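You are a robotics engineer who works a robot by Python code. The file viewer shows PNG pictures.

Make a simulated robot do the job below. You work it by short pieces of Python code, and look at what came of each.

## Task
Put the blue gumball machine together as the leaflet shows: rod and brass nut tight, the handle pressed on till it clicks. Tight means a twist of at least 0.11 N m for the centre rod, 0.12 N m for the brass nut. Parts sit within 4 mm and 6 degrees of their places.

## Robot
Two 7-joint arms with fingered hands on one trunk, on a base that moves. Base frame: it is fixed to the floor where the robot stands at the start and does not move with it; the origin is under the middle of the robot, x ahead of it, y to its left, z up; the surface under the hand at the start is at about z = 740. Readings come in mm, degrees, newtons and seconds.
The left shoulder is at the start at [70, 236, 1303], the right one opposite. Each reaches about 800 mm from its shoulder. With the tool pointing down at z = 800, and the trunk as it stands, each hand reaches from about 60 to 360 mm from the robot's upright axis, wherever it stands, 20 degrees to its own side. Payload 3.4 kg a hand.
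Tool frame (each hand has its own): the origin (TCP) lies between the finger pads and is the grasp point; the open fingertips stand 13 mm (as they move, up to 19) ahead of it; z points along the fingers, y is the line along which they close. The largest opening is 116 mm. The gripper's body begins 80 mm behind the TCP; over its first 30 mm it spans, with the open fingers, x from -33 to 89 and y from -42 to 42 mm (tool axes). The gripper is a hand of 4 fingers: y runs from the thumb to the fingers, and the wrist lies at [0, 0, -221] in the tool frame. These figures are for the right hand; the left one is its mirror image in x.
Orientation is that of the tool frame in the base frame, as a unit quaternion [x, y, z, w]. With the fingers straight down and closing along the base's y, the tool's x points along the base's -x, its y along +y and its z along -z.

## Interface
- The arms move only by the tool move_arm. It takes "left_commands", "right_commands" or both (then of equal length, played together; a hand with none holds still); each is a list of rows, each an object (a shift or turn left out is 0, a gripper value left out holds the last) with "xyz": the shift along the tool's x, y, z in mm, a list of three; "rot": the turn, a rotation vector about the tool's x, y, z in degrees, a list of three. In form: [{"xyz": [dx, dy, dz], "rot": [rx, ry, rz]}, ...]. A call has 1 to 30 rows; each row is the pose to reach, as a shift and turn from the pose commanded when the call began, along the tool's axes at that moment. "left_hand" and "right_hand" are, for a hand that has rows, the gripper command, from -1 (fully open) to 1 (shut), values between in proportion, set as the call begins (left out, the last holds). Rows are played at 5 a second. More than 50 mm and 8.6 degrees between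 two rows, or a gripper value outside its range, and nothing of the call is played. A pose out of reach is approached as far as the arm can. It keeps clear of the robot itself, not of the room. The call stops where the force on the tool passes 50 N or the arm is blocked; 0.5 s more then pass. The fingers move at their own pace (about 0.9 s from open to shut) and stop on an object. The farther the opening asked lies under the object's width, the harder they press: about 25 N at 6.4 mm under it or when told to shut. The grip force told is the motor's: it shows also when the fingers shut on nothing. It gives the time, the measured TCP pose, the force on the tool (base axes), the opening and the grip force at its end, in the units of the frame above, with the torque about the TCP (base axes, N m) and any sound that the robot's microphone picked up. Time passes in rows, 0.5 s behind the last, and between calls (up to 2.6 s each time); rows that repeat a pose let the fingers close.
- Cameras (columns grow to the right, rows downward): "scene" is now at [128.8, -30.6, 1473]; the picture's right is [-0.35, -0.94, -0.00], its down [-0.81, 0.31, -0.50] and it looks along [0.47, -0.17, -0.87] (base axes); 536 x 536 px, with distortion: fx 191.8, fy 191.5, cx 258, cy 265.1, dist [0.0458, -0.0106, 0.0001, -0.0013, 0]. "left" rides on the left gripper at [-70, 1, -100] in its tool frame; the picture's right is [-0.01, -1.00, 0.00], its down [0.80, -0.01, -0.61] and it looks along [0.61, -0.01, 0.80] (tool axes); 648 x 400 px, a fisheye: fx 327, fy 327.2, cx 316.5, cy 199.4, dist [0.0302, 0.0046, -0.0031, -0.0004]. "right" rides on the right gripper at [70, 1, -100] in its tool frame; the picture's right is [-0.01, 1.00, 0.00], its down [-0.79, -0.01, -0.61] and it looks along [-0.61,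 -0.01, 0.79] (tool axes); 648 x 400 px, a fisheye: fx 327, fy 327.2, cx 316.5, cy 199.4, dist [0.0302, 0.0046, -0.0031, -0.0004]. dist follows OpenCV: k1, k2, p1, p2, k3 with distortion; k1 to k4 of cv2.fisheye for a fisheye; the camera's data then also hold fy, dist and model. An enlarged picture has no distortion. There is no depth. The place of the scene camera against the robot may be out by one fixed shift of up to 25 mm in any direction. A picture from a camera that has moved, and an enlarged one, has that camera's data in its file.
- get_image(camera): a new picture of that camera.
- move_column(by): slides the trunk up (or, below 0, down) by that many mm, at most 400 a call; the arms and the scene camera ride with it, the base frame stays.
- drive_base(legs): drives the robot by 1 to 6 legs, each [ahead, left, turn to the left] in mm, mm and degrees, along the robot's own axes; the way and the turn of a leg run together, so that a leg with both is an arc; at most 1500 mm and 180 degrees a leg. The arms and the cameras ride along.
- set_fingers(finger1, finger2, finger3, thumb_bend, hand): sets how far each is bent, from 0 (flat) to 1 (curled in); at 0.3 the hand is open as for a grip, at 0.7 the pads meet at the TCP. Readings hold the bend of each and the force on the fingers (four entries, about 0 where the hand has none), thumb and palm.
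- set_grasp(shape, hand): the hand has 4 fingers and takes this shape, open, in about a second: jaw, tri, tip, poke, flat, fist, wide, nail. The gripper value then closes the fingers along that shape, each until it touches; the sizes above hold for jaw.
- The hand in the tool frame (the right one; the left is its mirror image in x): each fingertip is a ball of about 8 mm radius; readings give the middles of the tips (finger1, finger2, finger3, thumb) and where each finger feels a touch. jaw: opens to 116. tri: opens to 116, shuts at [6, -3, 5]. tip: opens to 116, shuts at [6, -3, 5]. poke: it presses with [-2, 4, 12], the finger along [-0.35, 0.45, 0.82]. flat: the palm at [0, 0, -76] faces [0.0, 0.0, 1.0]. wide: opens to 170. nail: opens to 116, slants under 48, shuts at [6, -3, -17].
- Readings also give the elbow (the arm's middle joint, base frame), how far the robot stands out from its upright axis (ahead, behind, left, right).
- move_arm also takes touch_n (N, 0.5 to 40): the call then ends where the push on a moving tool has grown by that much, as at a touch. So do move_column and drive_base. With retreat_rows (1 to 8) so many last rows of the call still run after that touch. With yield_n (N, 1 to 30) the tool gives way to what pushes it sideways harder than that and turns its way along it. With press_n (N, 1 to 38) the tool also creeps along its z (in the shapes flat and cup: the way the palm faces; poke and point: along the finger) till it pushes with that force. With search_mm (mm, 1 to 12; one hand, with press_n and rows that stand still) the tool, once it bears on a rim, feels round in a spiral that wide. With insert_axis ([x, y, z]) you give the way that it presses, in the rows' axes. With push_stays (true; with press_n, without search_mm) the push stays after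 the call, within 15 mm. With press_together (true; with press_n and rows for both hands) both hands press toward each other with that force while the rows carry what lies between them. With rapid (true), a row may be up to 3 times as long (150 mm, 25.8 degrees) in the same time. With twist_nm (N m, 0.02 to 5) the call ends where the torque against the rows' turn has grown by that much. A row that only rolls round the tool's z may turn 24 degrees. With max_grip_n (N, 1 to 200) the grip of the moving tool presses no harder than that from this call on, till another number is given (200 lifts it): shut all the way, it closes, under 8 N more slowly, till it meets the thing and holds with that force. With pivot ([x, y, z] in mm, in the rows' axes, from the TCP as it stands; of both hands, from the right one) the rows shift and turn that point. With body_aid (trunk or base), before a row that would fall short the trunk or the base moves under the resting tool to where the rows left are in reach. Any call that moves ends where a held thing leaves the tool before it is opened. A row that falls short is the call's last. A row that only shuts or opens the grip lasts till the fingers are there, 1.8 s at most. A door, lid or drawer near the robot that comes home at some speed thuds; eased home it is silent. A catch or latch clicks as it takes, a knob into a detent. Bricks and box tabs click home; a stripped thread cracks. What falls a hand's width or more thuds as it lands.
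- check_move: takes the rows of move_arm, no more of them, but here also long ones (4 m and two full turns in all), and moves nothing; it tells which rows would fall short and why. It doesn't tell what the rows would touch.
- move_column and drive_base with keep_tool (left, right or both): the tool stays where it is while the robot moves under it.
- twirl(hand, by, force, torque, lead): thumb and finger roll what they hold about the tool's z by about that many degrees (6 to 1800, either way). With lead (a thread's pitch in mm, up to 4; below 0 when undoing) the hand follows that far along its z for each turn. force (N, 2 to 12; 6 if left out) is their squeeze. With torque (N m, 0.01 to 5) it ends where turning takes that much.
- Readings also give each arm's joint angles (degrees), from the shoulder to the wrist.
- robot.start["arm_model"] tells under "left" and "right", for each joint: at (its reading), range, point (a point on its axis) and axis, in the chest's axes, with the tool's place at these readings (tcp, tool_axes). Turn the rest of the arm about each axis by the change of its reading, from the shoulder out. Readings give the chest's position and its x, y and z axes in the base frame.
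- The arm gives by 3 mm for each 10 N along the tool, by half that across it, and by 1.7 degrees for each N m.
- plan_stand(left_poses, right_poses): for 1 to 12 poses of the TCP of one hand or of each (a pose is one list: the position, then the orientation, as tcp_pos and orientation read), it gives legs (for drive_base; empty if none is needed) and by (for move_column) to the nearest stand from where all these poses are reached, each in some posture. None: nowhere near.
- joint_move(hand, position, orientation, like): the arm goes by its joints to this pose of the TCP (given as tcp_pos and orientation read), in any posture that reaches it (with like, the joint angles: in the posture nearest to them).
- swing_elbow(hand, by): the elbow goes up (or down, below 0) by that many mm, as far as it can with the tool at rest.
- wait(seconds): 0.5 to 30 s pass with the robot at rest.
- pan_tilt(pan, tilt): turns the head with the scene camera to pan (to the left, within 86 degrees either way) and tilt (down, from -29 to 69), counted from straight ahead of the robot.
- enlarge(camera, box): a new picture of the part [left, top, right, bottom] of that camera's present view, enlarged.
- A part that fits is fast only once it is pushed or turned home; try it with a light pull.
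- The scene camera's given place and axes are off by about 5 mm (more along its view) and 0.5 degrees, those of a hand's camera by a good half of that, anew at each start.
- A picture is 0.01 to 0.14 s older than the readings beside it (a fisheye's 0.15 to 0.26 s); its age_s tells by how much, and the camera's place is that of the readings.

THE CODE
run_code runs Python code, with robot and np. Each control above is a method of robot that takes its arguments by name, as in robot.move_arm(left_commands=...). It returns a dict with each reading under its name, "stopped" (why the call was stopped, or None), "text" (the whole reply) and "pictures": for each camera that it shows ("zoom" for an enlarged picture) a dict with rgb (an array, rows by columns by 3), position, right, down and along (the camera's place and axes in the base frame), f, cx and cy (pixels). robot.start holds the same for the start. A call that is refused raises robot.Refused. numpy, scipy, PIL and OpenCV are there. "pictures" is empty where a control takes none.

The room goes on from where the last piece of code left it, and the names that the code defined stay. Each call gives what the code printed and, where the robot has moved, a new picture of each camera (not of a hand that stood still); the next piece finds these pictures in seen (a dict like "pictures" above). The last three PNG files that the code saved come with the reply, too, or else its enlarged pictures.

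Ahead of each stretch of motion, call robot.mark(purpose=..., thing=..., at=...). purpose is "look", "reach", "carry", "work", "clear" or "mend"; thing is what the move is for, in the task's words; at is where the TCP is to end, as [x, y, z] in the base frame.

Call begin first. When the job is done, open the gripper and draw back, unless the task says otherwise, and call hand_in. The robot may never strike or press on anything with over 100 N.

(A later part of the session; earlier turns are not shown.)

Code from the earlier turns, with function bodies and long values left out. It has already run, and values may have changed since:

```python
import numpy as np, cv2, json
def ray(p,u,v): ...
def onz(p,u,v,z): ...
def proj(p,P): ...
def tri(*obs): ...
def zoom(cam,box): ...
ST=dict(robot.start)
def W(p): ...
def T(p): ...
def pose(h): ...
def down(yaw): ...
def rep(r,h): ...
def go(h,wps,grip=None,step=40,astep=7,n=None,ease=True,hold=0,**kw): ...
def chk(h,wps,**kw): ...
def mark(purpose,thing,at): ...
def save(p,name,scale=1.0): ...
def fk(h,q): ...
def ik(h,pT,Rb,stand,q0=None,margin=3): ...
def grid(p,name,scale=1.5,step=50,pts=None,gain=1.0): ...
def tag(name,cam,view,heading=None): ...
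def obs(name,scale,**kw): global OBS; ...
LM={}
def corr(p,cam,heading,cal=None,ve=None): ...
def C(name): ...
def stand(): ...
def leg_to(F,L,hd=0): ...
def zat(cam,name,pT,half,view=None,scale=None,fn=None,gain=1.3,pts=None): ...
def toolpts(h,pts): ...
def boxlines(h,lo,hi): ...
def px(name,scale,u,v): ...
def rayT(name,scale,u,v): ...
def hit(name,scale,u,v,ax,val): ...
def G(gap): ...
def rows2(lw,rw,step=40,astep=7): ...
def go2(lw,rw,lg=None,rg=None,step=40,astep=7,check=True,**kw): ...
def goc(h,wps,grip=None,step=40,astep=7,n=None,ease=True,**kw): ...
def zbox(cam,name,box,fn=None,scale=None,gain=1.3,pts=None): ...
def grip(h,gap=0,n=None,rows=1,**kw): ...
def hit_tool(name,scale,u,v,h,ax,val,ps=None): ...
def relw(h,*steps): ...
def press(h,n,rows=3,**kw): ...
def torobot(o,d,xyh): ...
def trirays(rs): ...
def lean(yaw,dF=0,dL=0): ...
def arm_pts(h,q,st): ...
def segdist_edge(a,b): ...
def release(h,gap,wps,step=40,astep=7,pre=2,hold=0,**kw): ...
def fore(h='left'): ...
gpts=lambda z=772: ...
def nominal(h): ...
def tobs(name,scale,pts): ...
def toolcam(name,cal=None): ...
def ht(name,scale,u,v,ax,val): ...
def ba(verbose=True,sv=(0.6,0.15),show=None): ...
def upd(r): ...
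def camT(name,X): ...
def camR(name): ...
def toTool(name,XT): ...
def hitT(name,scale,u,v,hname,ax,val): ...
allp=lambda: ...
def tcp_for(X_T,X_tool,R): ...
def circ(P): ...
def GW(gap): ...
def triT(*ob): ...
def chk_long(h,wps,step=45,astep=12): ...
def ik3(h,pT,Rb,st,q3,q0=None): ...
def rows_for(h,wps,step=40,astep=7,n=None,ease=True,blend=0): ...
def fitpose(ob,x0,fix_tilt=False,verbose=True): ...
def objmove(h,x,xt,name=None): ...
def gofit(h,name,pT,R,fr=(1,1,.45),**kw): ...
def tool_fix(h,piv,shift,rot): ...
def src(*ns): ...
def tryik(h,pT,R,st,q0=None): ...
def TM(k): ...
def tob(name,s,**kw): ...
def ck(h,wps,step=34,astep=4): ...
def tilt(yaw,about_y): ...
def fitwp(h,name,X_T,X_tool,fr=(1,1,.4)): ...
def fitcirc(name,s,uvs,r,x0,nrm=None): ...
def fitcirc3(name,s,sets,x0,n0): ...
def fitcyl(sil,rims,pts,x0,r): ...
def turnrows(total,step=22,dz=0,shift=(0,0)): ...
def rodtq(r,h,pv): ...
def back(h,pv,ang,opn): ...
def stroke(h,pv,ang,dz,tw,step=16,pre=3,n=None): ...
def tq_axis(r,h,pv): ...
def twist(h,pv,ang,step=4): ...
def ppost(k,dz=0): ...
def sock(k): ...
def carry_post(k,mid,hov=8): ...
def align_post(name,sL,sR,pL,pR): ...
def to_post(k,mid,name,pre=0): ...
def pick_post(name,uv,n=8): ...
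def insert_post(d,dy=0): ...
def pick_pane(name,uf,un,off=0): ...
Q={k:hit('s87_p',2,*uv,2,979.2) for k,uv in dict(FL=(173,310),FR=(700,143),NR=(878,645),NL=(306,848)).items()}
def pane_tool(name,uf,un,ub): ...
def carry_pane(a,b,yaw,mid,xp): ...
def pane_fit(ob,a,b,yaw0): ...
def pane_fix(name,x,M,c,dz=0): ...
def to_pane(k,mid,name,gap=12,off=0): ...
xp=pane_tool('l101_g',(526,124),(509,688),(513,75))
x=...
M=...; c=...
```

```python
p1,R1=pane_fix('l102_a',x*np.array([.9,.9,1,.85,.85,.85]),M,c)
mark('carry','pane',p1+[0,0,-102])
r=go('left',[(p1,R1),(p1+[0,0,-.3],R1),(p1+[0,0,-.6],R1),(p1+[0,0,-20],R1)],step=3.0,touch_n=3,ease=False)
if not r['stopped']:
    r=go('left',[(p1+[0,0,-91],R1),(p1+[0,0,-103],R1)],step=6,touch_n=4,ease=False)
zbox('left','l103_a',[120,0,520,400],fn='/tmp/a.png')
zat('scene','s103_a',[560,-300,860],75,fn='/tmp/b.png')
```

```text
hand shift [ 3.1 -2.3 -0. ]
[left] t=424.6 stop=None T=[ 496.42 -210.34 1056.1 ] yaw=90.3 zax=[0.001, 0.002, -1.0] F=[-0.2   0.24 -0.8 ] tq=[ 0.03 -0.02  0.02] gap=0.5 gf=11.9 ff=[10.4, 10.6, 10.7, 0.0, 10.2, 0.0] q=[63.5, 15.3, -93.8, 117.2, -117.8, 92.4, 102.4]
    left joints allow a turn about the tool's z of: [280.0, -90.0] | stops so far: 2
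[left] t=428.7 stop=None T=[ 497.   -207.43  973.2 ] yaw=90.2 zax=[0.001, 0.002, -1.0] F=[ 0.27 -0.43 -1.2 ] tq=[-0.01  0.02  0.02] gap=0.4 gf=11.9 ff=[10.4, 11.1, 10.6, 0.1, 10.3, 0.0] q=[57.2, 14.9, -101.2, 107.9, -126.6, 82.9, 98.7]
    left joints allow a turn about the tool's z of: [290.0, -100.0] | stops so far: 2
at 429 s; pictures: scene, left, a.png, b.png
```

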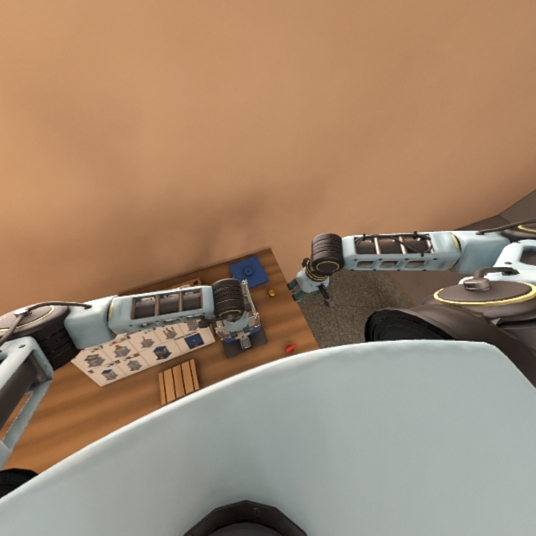

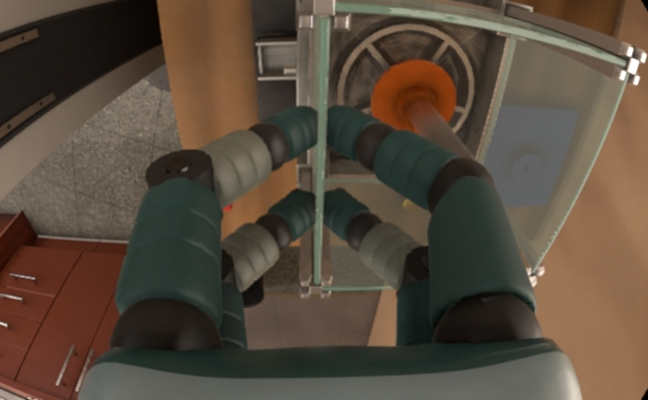

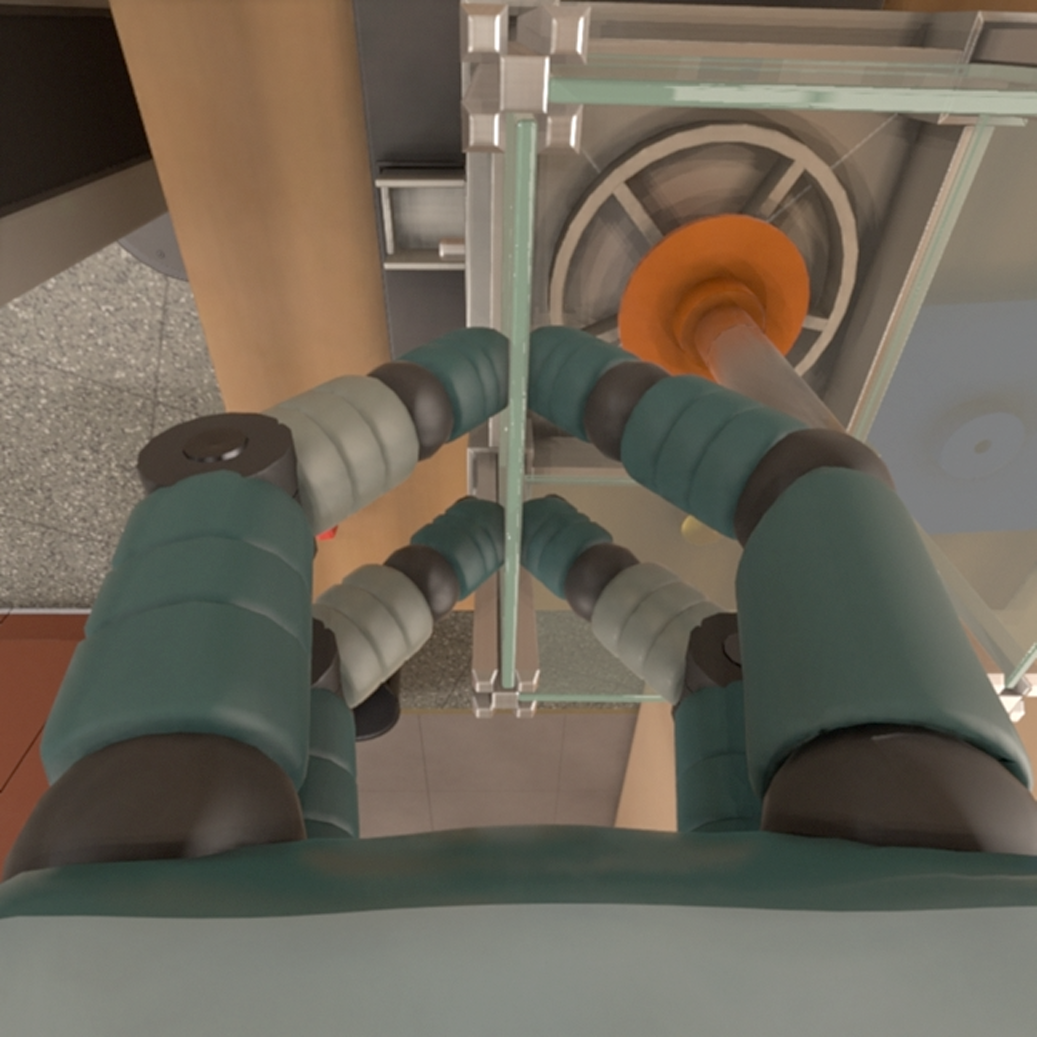

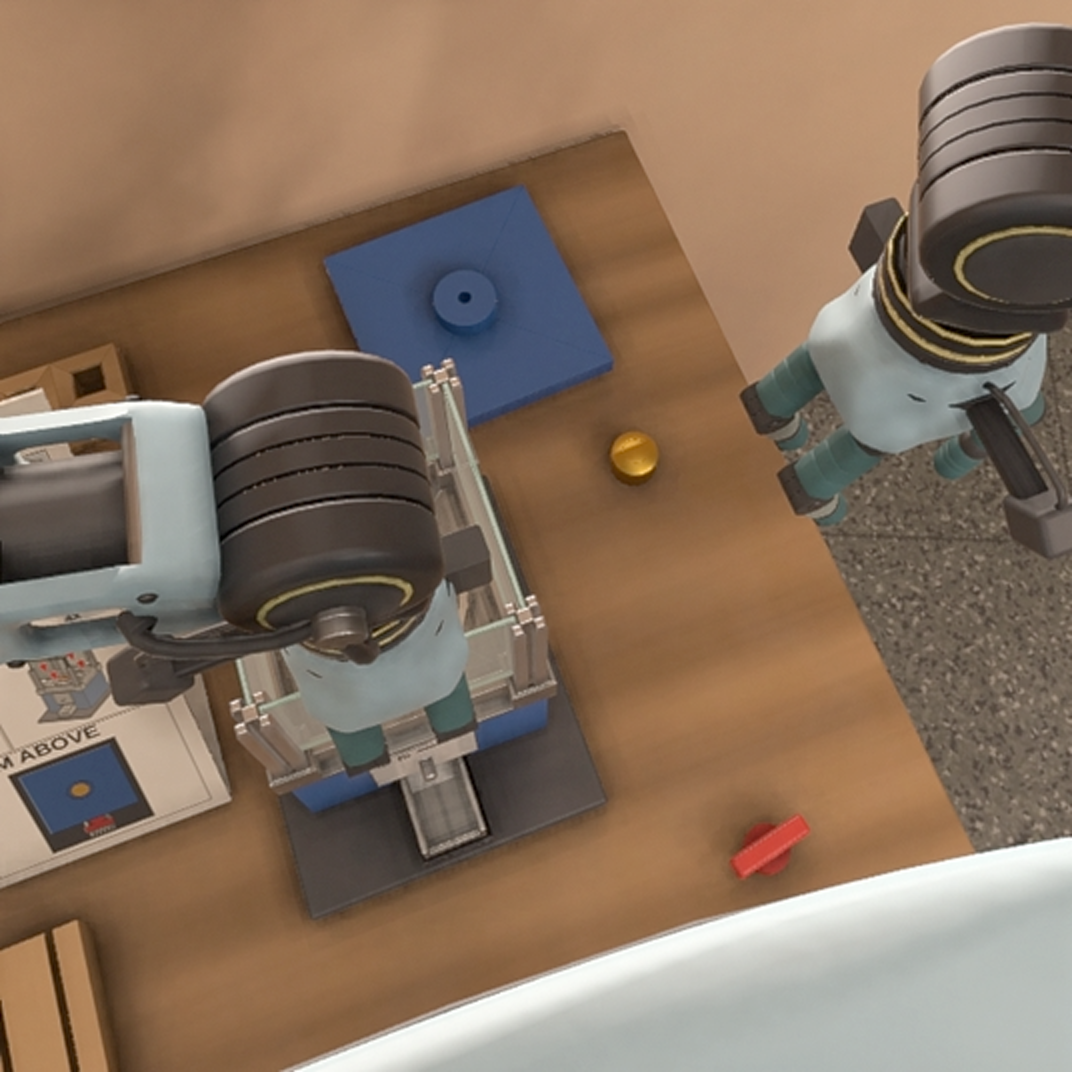

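```python
zat('scene','s103_lid',[760,-324,765],32,fn='/tmp/a.png')
zat('scene','s103_nut',[622.9,-390.9,752],10,fn='/tmp/b.png')
zat('scene','s103_h',[385,-378,755],16,fn='/tmp/c.png')
print(robot.start['arm_model']['right'])
```

```text
{'at': [-2.06, 125.89, -32.63, 143.66, 87.5, -41.5, -45.49], 'range': [[-66.0, 170.0], [-23.0, 147.0], [-147.0, 147.0], [2.0, 144.0], [-164.0, 164.0], [-115.0, 115.0], [-172.0, 172.0]], 'point': [[67.2, -167.3, 0.5], [67.2, -234.2, 0.6], [68.9, -300.6, 48.7], [96.4, -464.6, 147.8], [161.9, -440.6, 74.4], [259.7, -344.8, -80.0], [259.8, -344.9, -135.0]], 'axis': [[0.0, -1.0, 0.0015], [-0.9994, 0.0001, 0.0338], [0.0198, -0.8093, 0.5871], [0.562, 0.4947, 0.6629], [0.4741, 0.4642, -0.7482], [0.7017, -0.7125, 0.0026], [0.0026, -0.0011, -1.0]], 'slides': [False, False, False, False, False, False, False], 'tcp': [260.3, -345.0, -301.4], 'tool_axes': [[-1.0, -0.0009, -0.0026], [-0.0009, 1.0, -0.0011], [0.0026, -0.0011, -1.0]]}
at 429 s; pictures: a.png, b.png, c.png
```

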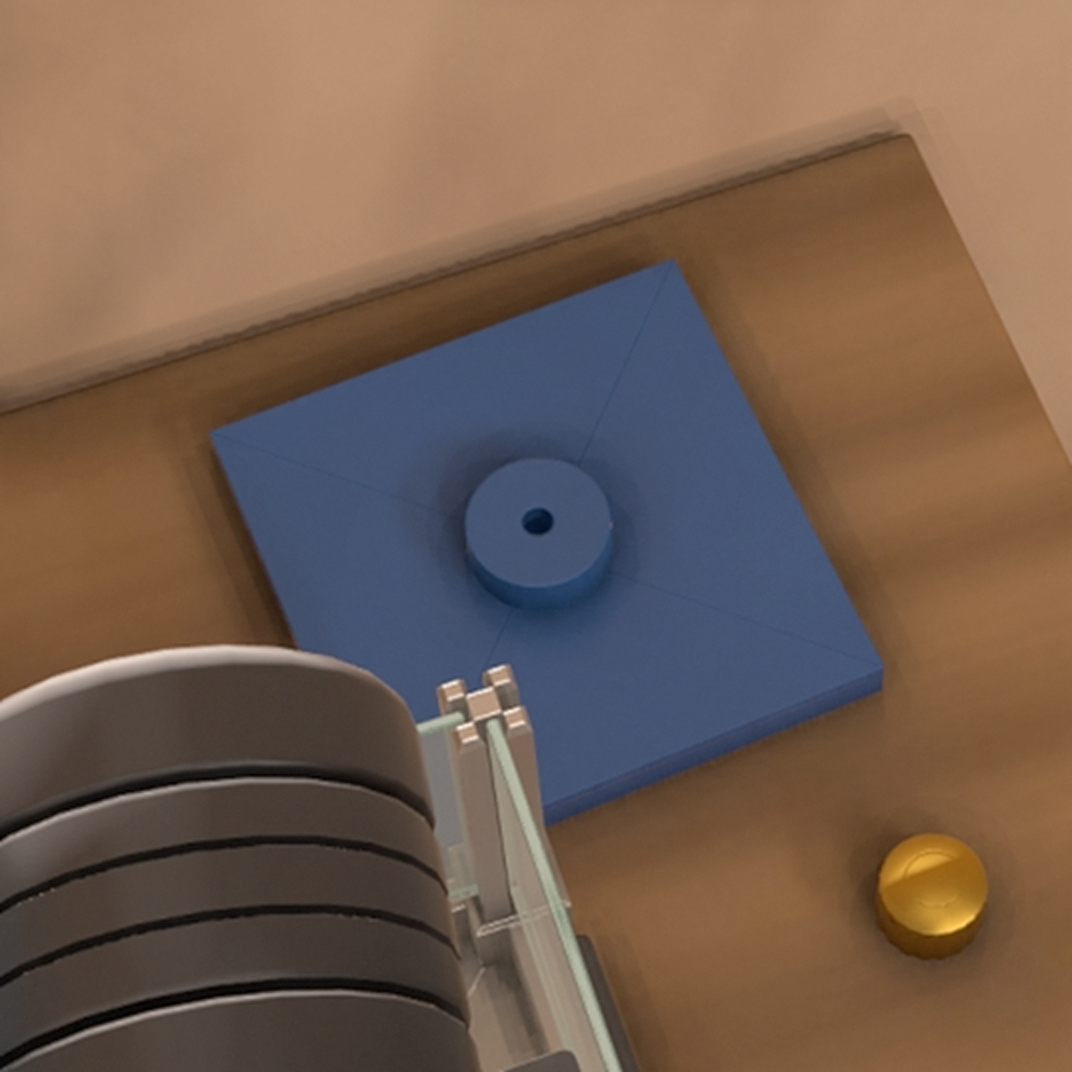

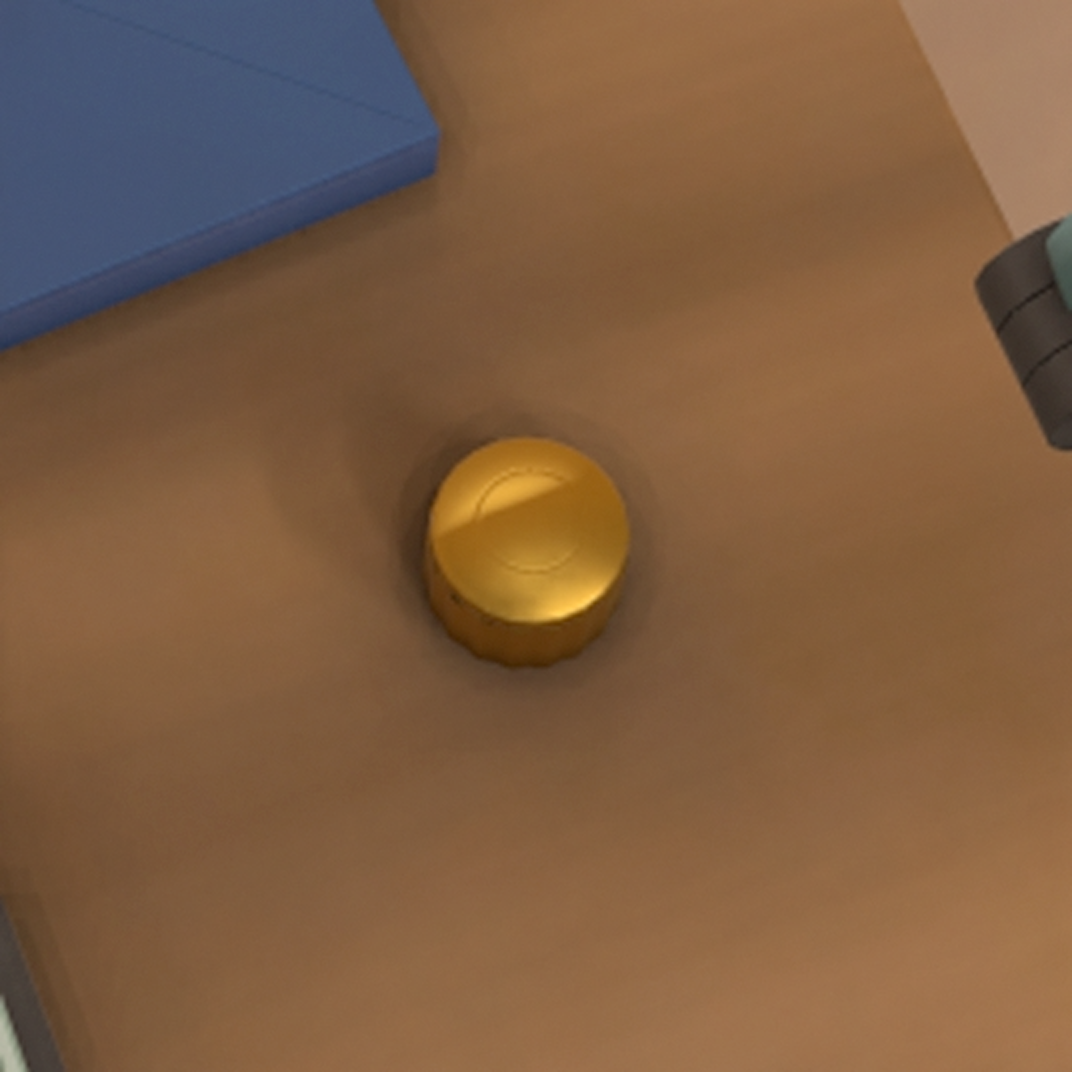

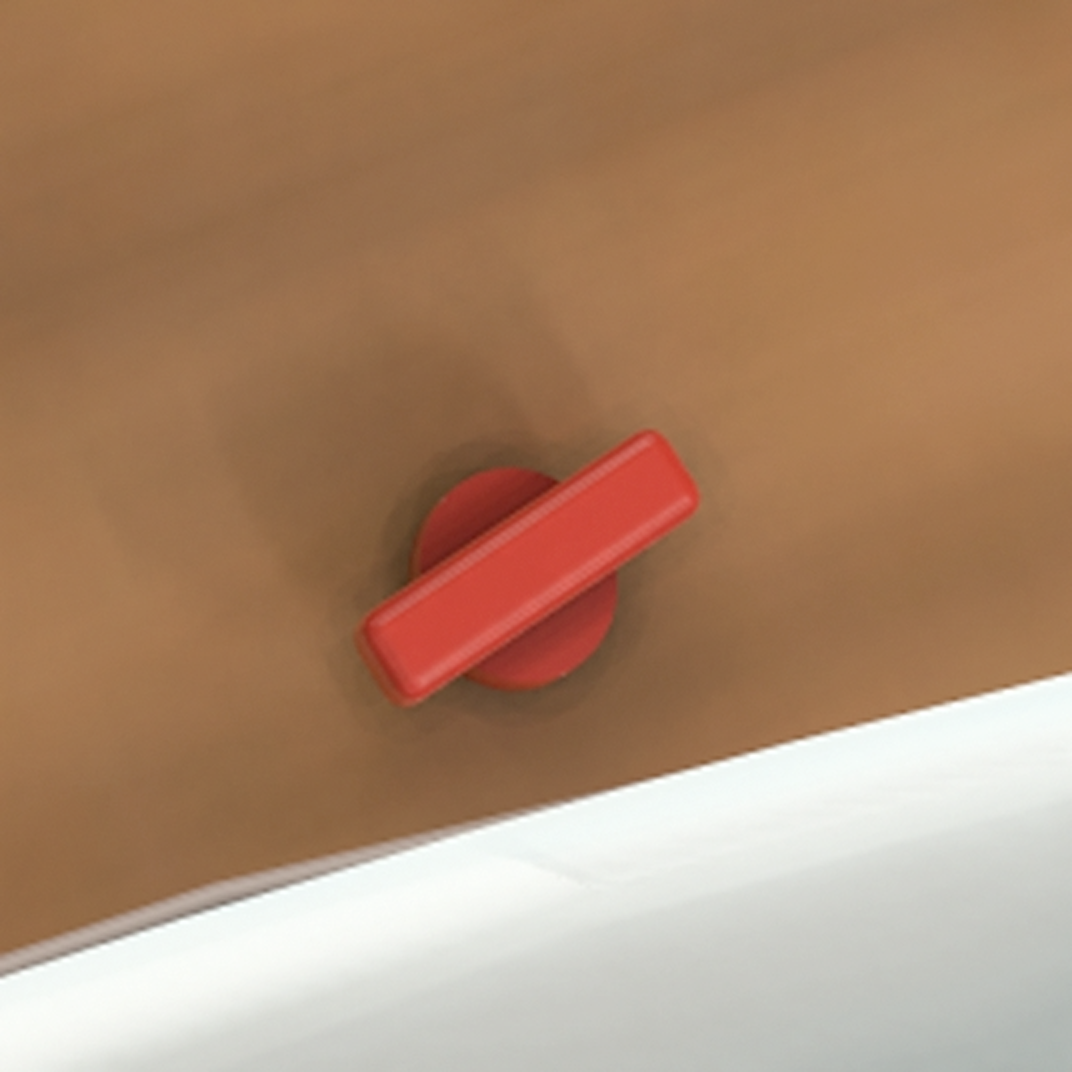

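```python
h=lambda n,u,v,z:hit(n,2,u,v,2,z)
print('knob',h('s103_lid',538,521,772.7).round(1),np.linalg.norm(h('s103_lid',466,524,772.7)-h('s103_lid',612,522,772.7)).round(1),'hole',np.linalg.norm(h('s103_lid',522,521,772.7)-h('s103_lid',554,521,772.7)).round(1))
for uv in [(211,432),(673,259),(883,666)]: print('lid',h('s103_lid',*uv,756.5).round(1))
print('nut',h('s103_nut',529,528,759.6).round(1),np.linalg.norm(h('s103_nut',430,528,759.6)-h('s103_nut',629,528,759.6)).round(1),np.linalg.norm(h('s103_nut',526,436,759.6)-h('s103_nut',532,622,759.6)).round(1))
for z in (762,768):
    P=[h('s103_h',*uv,z) for uv in [(358,626),(655,424),(705,500),(408,706)]];print(z,np.round(P,1).tolist(),np.mean(P,0).round(1),np.linalg.norm(P[0]-P[1]).round(1),np.linalg.norm(P[2]-P[1]).round(1))
print('hub',np.linalg.norm(h('s103_h',412,570,752)-h('s103_h',619,590,752)).round(1),h('s103_h',516,577,752).round(1))
print(stand())
for zc in (1280,1290):
    st=(224.6,-185.6,zc,-0.1)
    q=tryik('right',[760,-324,770],down(0),st)
    q=tryik('right',[557.5,-210,1052],down(-4),st,q)
    q=tryik('right',[557.5,-210,1000],down(-4),st,q)
    q=tryik('right',[623,-391,757],down(0),st,q)
print([ (k,ST[k]) for k in ST if 'stands' in k or 'ahead' in k or 'chest' in k])
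```

```text
knob [ 760.4 -323.8  772.7] 41.8 hole 9.2
lid [ 830.4 -244.5  756.5]
lid [ 839.8 -393.9  756.5]
lid [ 690.3 -403.1  756.5]
nut [ 623.4 -390.8  759.6] 29.8 29.5
762 [[383.9, -349.0, 762.0], [392.7, -395.6, 762.0], [382.0, -397.7, 762.0], [373.0, -351.1, 762.0]] [ 382.9 -373.4  762. ] 47.5 10.9
768 [[383.6, -348.0, 768.0], [392.3, -394.4, 768.0], [381.7, -396.4, 768.0], [372.8, -350.2, 768.0]] [ 382.6 -372.3  768. ] 47.1 10.8
hub 27.1 [ 382.6 -372.5  752. ]
[ 224.65 -185.57 1402.8    -0.1 ]
[225.0, -186.0, 1280.0, -0.0] err 0.0 q [50.0, 11.0, -69.0, 42.0, 55.0, -69.0, -59.0] elbow [509.0, -446.0, 1115.0] d 559.0
[225.0, -186.0, 1280.0, -0.0] err 0.0 q [62.0, 21.0, -67.0, 120.0, 72.0, -112.0, 4.0] elbow [531.0, -495.0, 1168.0] d 339.0
[225.0, -186.0, 1280.0, -0.0] err 0.0 q [58.0, 23.0, -73.0, 119.0, 65.0, -106.0, 1.0] elbow [518.0, -504.0, 1150.0] d 344.0
[225.0, -186.0, 1280.0, -0.0] err 0.0 q [43.0, 44.0, -84.0, 90.0, 54.0, -65.0, -38.0] elbow [442.0, -588.0, 1124.0] d 450.0
[225.0, -186.0, 1290.0, -0.0] err 0.0 q [50.0, 9.0, -69.0, 38.0, 55.0, -67.0, -61.0] elbow [509.0, -436.0, 1123.0] d 564.0
[225.0, -186.0, 1290.0, -0.0] err 0.0 q [60.0, 21.0, -67.0, 120.0, 70.0, -112.0, 3.0] elbow [526.0, -495.0, 1169.0] d 339.0
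[225.0, -186.0, 1290.0, -0.0] err 0.0 q [56.0, 23.0, -73.0, 118.0, 63.0, -106.0, 0.0] elbow [513.0, -503.0, 1152.0] d 346.0
[225.0, -186.0, 1290.0, -0.0] err 0.0 q [41.0, 42.0, -83.0, 88.0, 53.0, -64.0, -39.0] elbow [440.0, -584.0, 1127.0] d 456.0
[('stands out', [366.0, 263.0, 333.0, 564.0]), ('chest position', [139.5, -256.9, 1402.8]), ('chest axes', [[0.9319, -0.3626, -0.0017], [0.3626, 0.9319, 0.0012], [0.0012, -0.0017, 1.0]])]
at 429 s; pictures: none, as the robot has not moved
```

```python
p0,R0=pose('left');pt=T(p0)
lw=[(W(pt+[0,0,28]),R0),(W([485,-170,1025]),down(90)),(W([462,-90,1015]),down(90)),(W([450,-30,985]),down(90))]
l=[{'xyz':[0,0,0]}]*2+rows_for('left',lw,30,7)
rw=[(W([640,-395,990]),down(0)),(W([745,-332,952]),down(0)),(W([760.2,-324,940]),down(0))]
rr=rows_for('right',rw,n=len(l));print(len(l),len(rr))
c_=robot.check_move(left_commands=l,right_commands=rr);print(c_['text'])
assert 'every row is in reach' in c_['text'] and 'short' not in c_['text']
mark('reach','lid',W([760.2,-324,770]))
r=upd(robot.move_arm(left_commands=l,right_commands=rr,left_hand=G(15),right_hand=GW(50)));rep(r,'left');rep(r,'right')
if not r['stopped']:
    r=upd(robot.move_column(by=-122));rep(r,'left');rep(r,'right');print(stand())
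zbox('right','r104_a',[120,0,520,400],fn='/tmp/a.png')
zat('scene','s104_a',[557,-210,940],50,fn='/tmp/b.png')
```

```text
11 11
every row is in reach
left fingertips at the last pose, as now bent (base frame): [[409.0, -173.0, 980.0], [395.0, -208.0, 980.0], [407.0, -213.0, 979.0], [422.0, -178.0, 980.0]]
right fingertips at the last pose, as now bent (base frame): [[584.0, -542.0, 936.0], [620.0, -555.0, 936.0], [597.0, -612.0, 936.0], [562.0, -598.0, 937.0]]
[left] t=432.3 stop=None T=[452.41 -29.47 983.4 ] yaw=90.3 zax=[0.002, -0.001, -1.0] F=[ 0.04 -0.09 -0.2 ] tq=[-0.02  0.   -0.01] gap=13.9 gf=0.1 ff=[0.0, 0.0, 0.0, 0.0, 0.0, 0.0] q=[58.7, 55.4, -109.9, 137.5, -137.4, 75.6, 92.1]
    left joints allow a turn about the tool's z of: [280.0, -90.0] | right joints allow a turn about the tool's z of: [250.0, -120.0] | stops so far: 2
[right] t=432.3 stop=None T=[ 760.26 -321.6   940.1 ] yaw=-0.0 zax=[-0.002, 0.002, -1.0] F=[-0.4   1.02  0.  ] tq=[-0.02 -0.02 -0.01] gap=49.7 gf=0.0 ff=[0.0, 0.0, 0.0, 0.0, 0.1, 0.0] q=[50.8, 16.9, -66.1, 57.4, 53.2, -78.2, -53.6]
    left joints allow a turn about the tool's z of: [280.0, -90.0] | right joints allow a turn about the tool's z of: [250.0, -120.0] | stops so far: 2
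[left] t=434.5 stop=None T=[451.94 -30.19 862.5 ] yaw=90.3 zax=[0.002, -0.001, -1.0] F=[ 1.24 -0.7  -0.2 ] tq=[-0.02  0.    0.01] gap=13.9 gf=0.0 ff=[0.0, 0.0, 0.0, 0.1, 0.1, 0.0] q=[59.2, 55.2, -110.5, 137.5, -137.4, 75.4, 92.5]
    stops so far: 2
[right] t=434.5 stop=None T=[ 760.66 -320.16  819.1 ] yaw=-0.0 zax=[-0.002, 0.002, -1.0] F=[ 0.05 -0.41  0.2 ] tq=[ 0.03 -0.01  0.02] gap=49.7 gf=0.0 ff=[0.0, 0.0, 0.0, 0.1, 0.1, 0.1] q=[51.3, 16.9, -67.0, 57.2, 53.8, -77.9, -53.4]
    stops so far: 2
[ 224.65 -185.57 1282.3    -0.1 ]
at 435 s; pictures: scene, right, left, a.png, b.png
```

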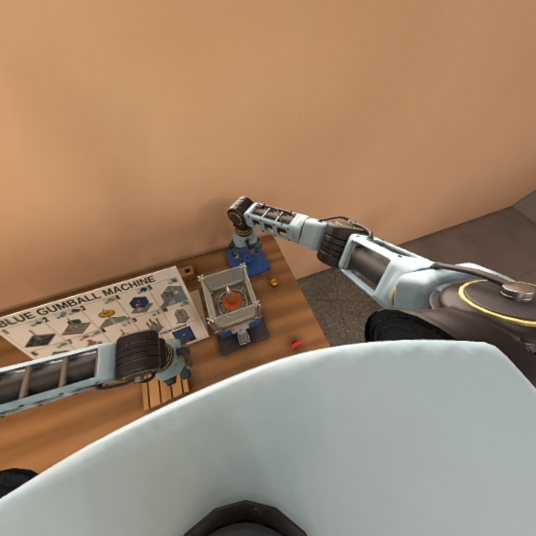

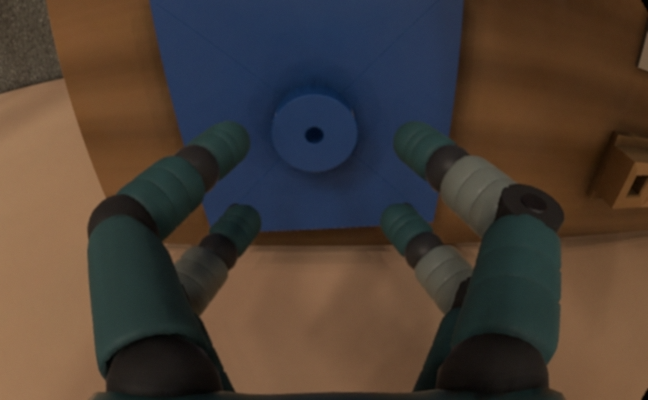

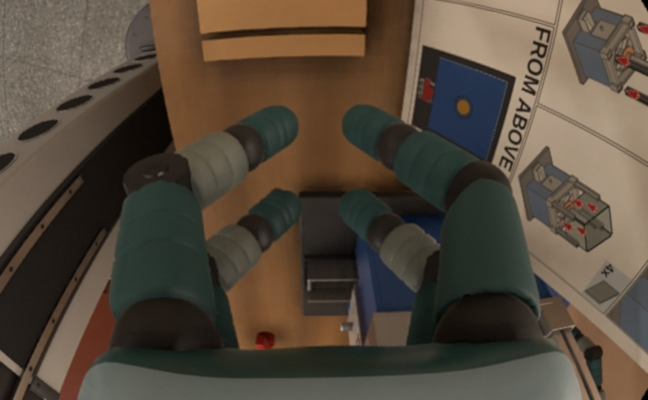

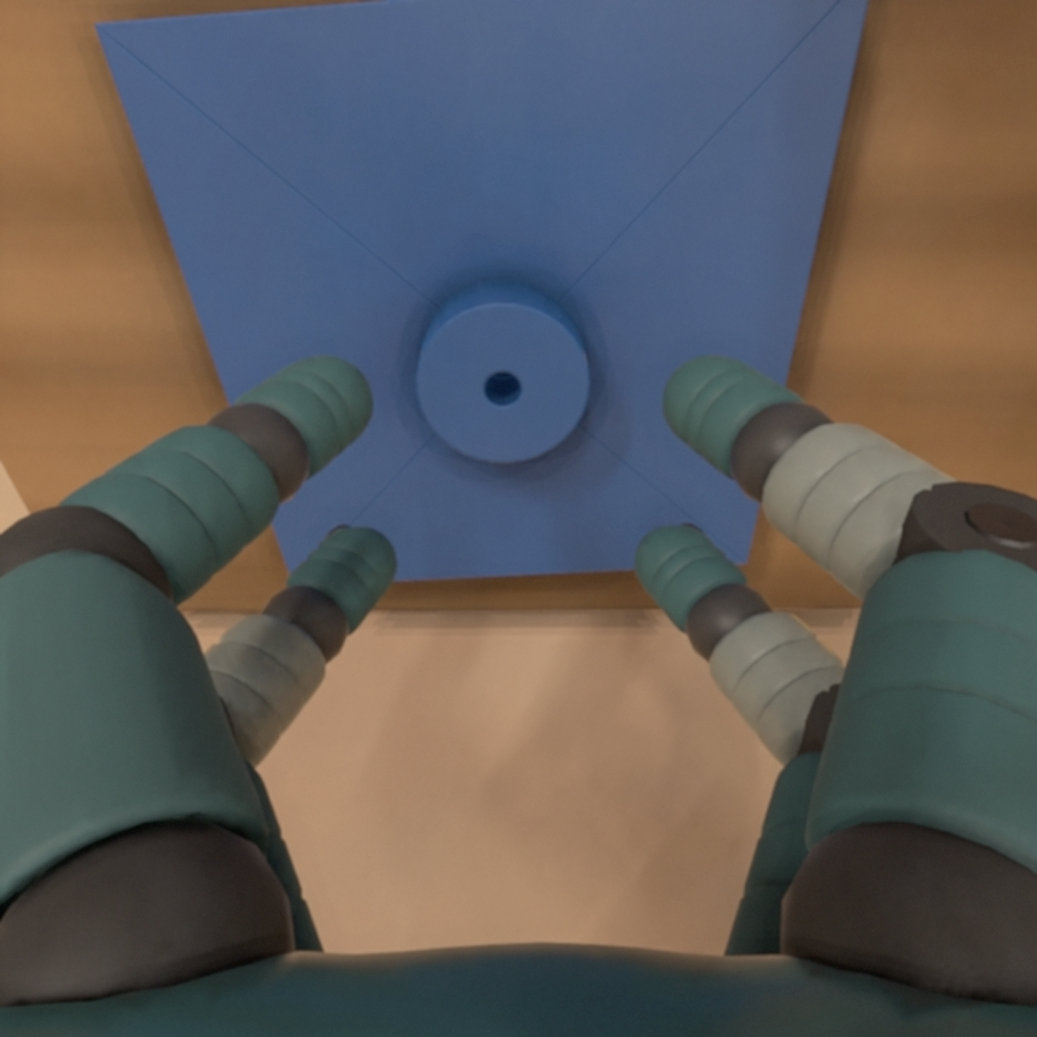

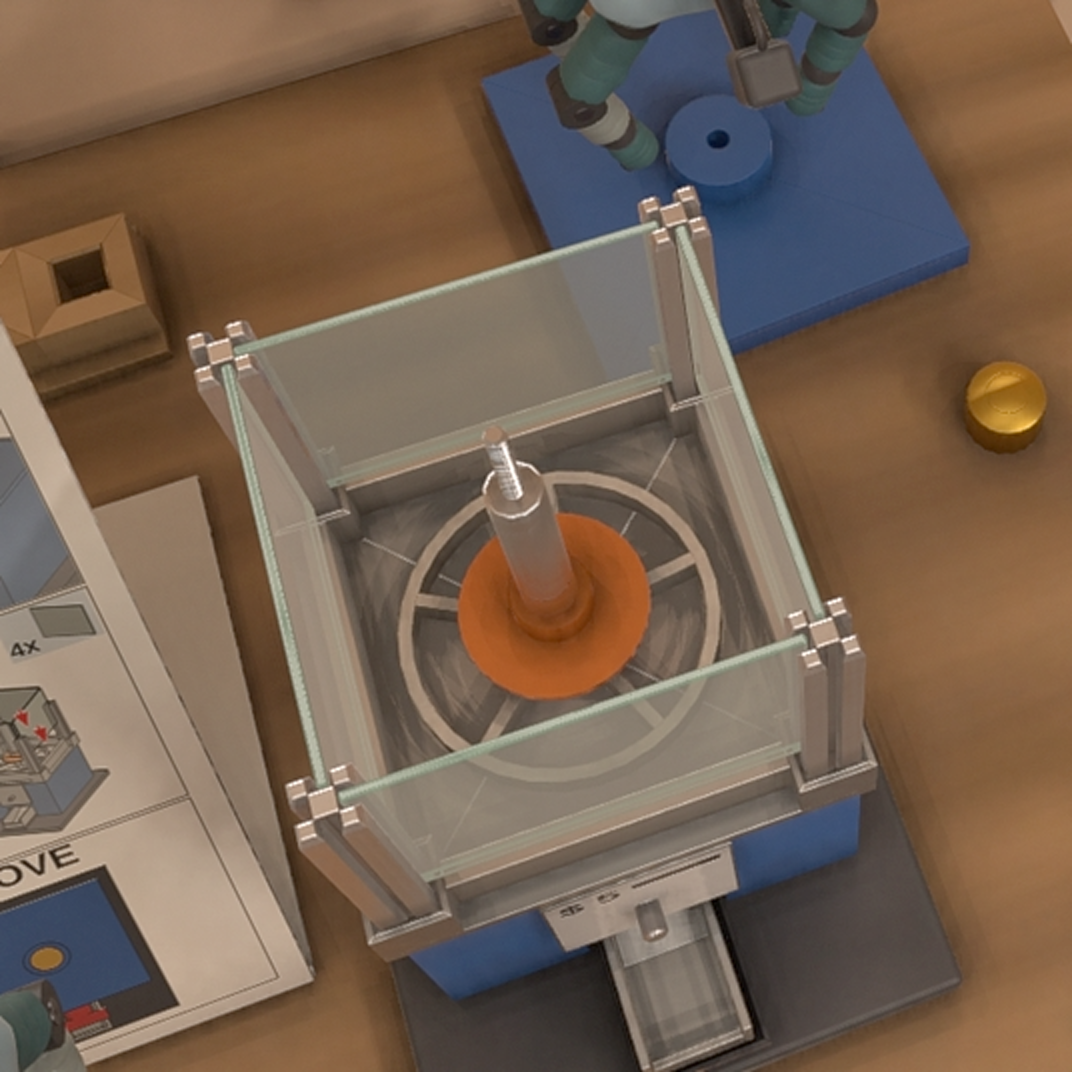

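```python
obs('s104_a',2,QFL=(220,351),QFR=(673,215),QNR=(823,631),QNL=(323,802),rod_top=(495,435),lid_hole=(718,139),lid_nr=(969,243),lid_fl=(480,79),nut_top=(1006,399))
obs('r104_a',1.6,lid_hole=(503,388),lid_nr=(97,24),lid_fl=(748,562))
print([k for k in LM if k.startswith('lid')])
ba(sv=(1.1,0.15),verbose=False)
for k in LM:
    if k.startswith(('lid','Q','nut','rod_top')): print(k,LM[k].round(1))
zbox('left','l104_s',[310,275,390,355],fn='/tmp/a.png')
zbox('left','l104_h',[240,315,290,365],fn='/tmp/b.png')
zbox('left','l104_l',[400,40,530,170],fn='/tmp/c.png')
```

```text
['lid_nl', 'lid_nr', 'lid_fr', 'lid_hole', 'lid_fl']
lid_nl [ 680.6 -253.4  756.2]
lid_nr [ 689.7 -402.8  756. ]
lid_fr [ 839.5 -394.   756.6]
lid_hole [ 760.2 -323.6  772.5]
nut_top [ 623.  -390.7  759.4]
lid_fl [ 829.8 -244.1  757. ]
QFL [ 620.6 -148.6  978.6]
QFR [ 618.7 -272.9  978.7]
QNR [ 495.  -271.   978.3]
QNL [ 496.7 -146.8  978.5]
rod_top [ 557.6 -210.  1011.9]
at 435 s; pictures: a.png, b.png, c.png
```

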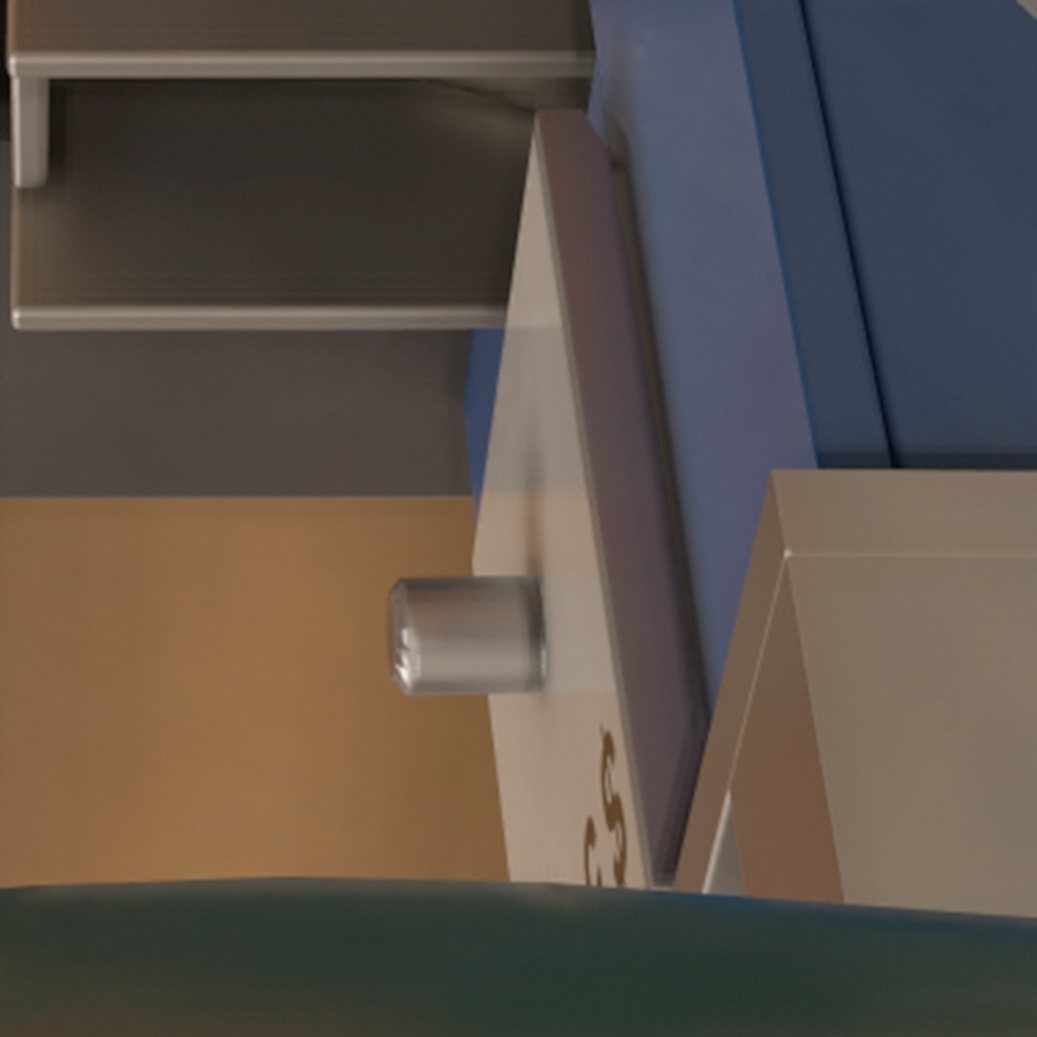

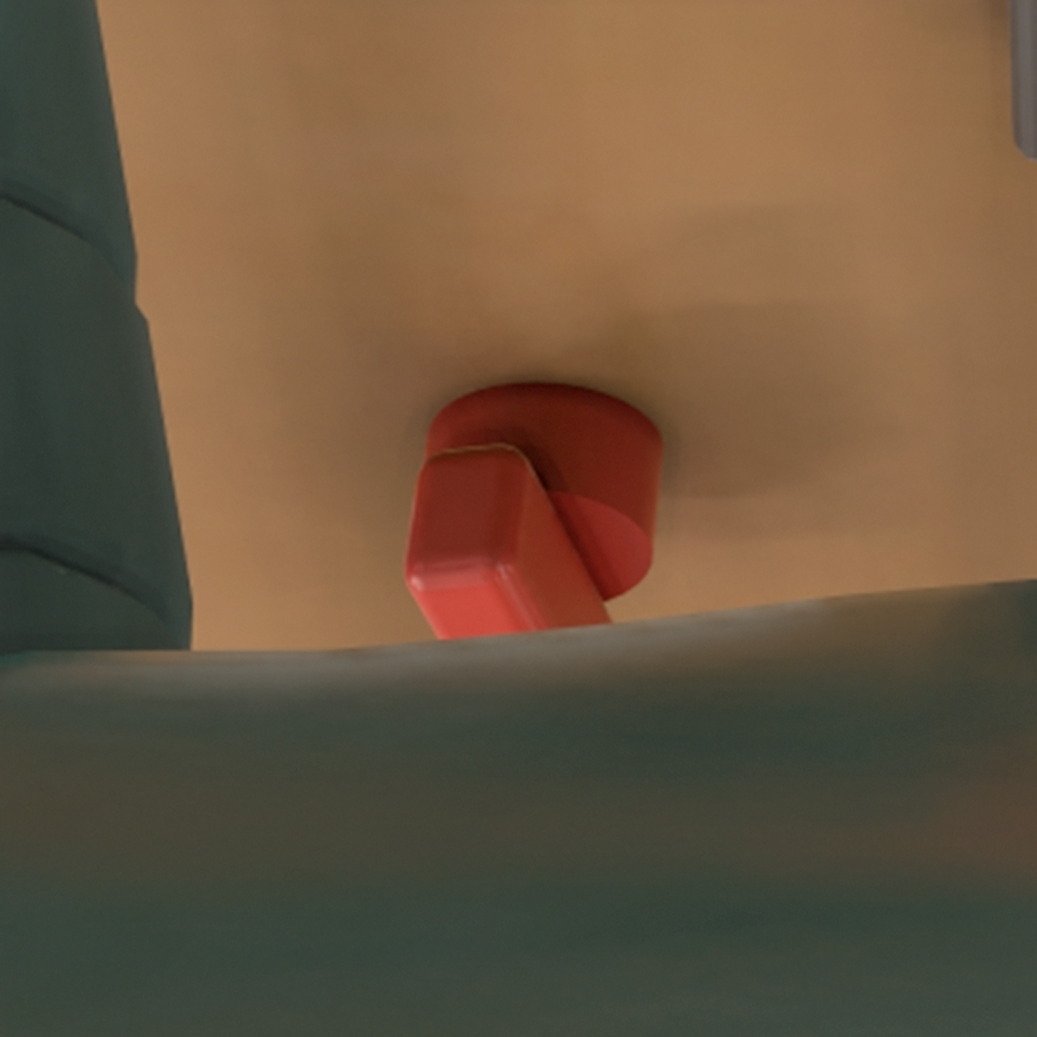

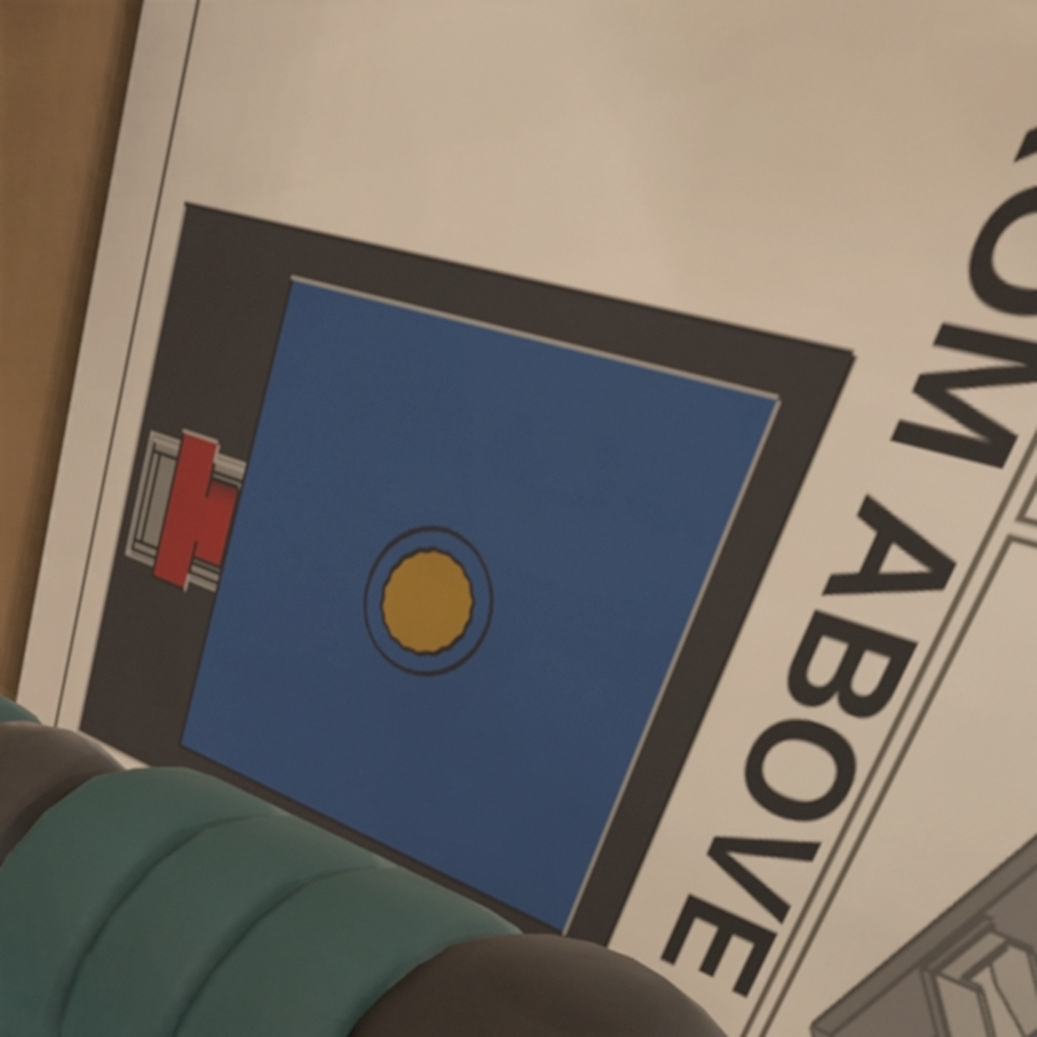

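```python
k=hit('r104_a',1.6,503,388,2,772.5);print(k.round(2))
wps=fitwp('right','r104_a',[k[0],k[1],765.8],[0,0,4.5],fr=(1,1,.4))
r=goc('right',wps,step=9,touch_n=5)
print(r['right_fingertips'])
zbox('right','r105_a',[120,0,520,400],fn='/tmp/a.png')
```

```text
[ 759.87 -323.56  772.5 ]
right d [ -0.4  -2.9 -49.1]
[right] t=437.1 stop=None T=[ 760.85 -325.34  770.1 ] yaw=-0.0 zax=[-0.002, 0.002, -1.0] F=[0.41 0.05 1.8 ] tq=[ 0.04 -0.02 -0.01] gap=49.7 gf=0.1 ff=[0.1, 1.4, 0.3, 0.0, 0.0, 0.0] q=[49.6, 10.8, -67.3, 43.0, 53.0, -69.9, -59.2]
    right joints allow a turn about the tool's z of: [240.0, -110.0] | stops so far: 2
[[19.0, 32.3, 5.9], [-18.7, 31.8, 4.8], [-19.5, -32.6, 5.3], [18.7, -32.6, 4.3]]
at 437 s; pictures: scene, right, a.png
```

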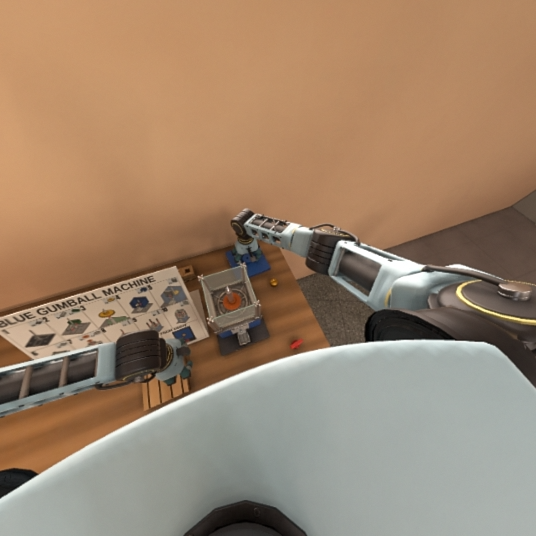

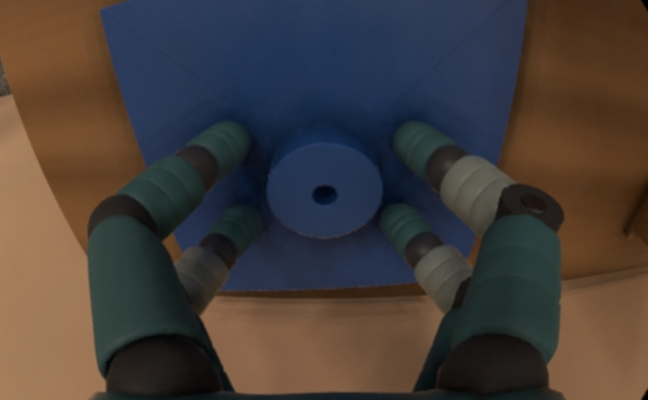

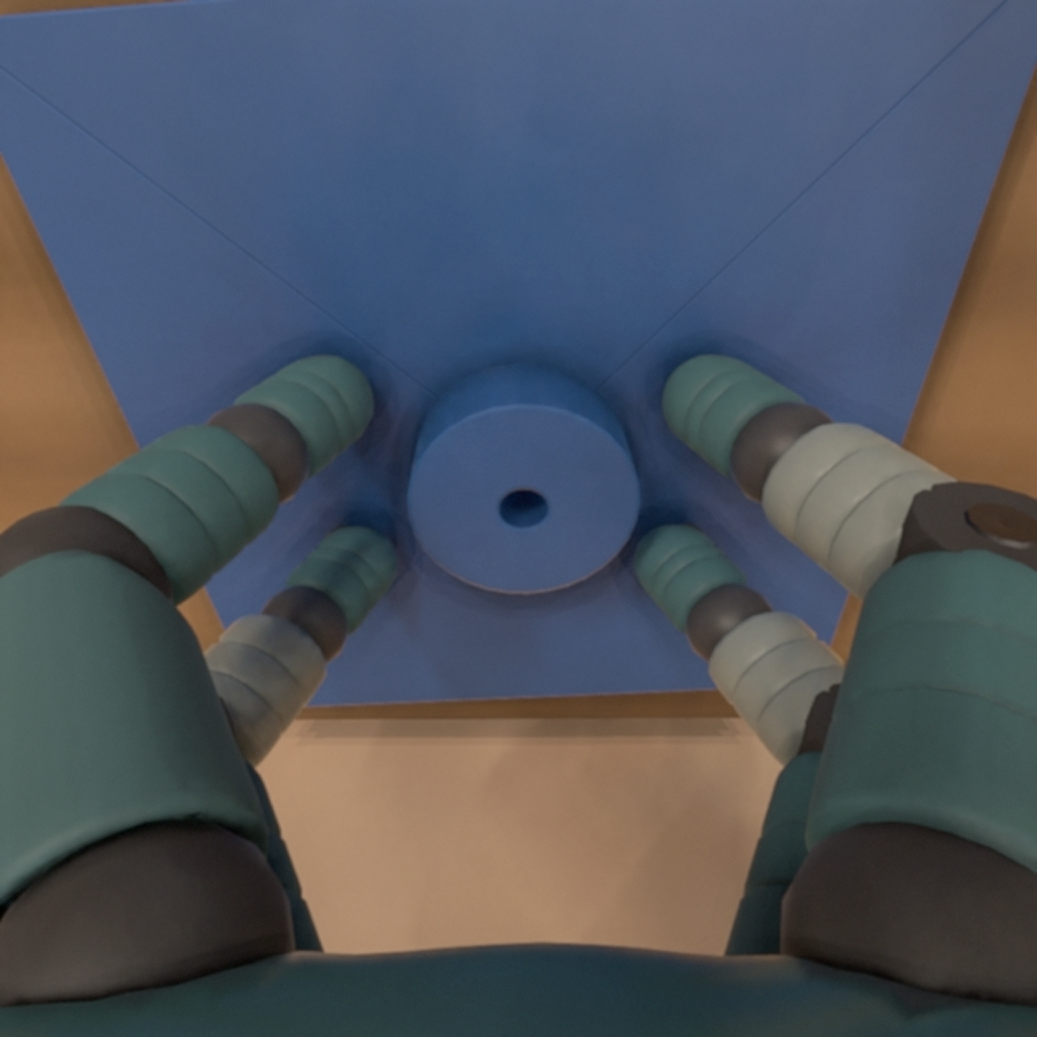

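```python
r=upd(robot.move_arm(right_commands=[{'xyz':[0,0.8,-0.8]}]*5,right_hand=GW(8),max_grip_n=24));rep(r,'right');print(r['right_fingertips'])
zbox('right','r106_a',[90,0,550,400],fn='/tmp/a.png')
```

```text
[right] t=439.5 stop=None T=[ 759.88 -323.68  769.9 ] yaw=-0.0 zax=[-0.0, 0.002, -1.0] F=[-0.6  -0.12  0.5 ] tq=[-0.   -0.04 -0.03] gap=24.6 gf=16.0 ff=[16.3, 15.8, 20.8, 0.0, 16.6, 0.1] q=[49.4, 11.0, -67.4, 43.7, 52.8, -70.0, -58.7]
    right joints allow a turn about the tool's z of: [240.0, -110.0] | stops so far: 2
[[18.8, 17.5, 4.3], [-19.0, 18.3, 3.3], [-18.6, -17.6, 4.2], [19.1, -17.6, 2.5]]
at 440 s; pictures: scene, right, a.png
```

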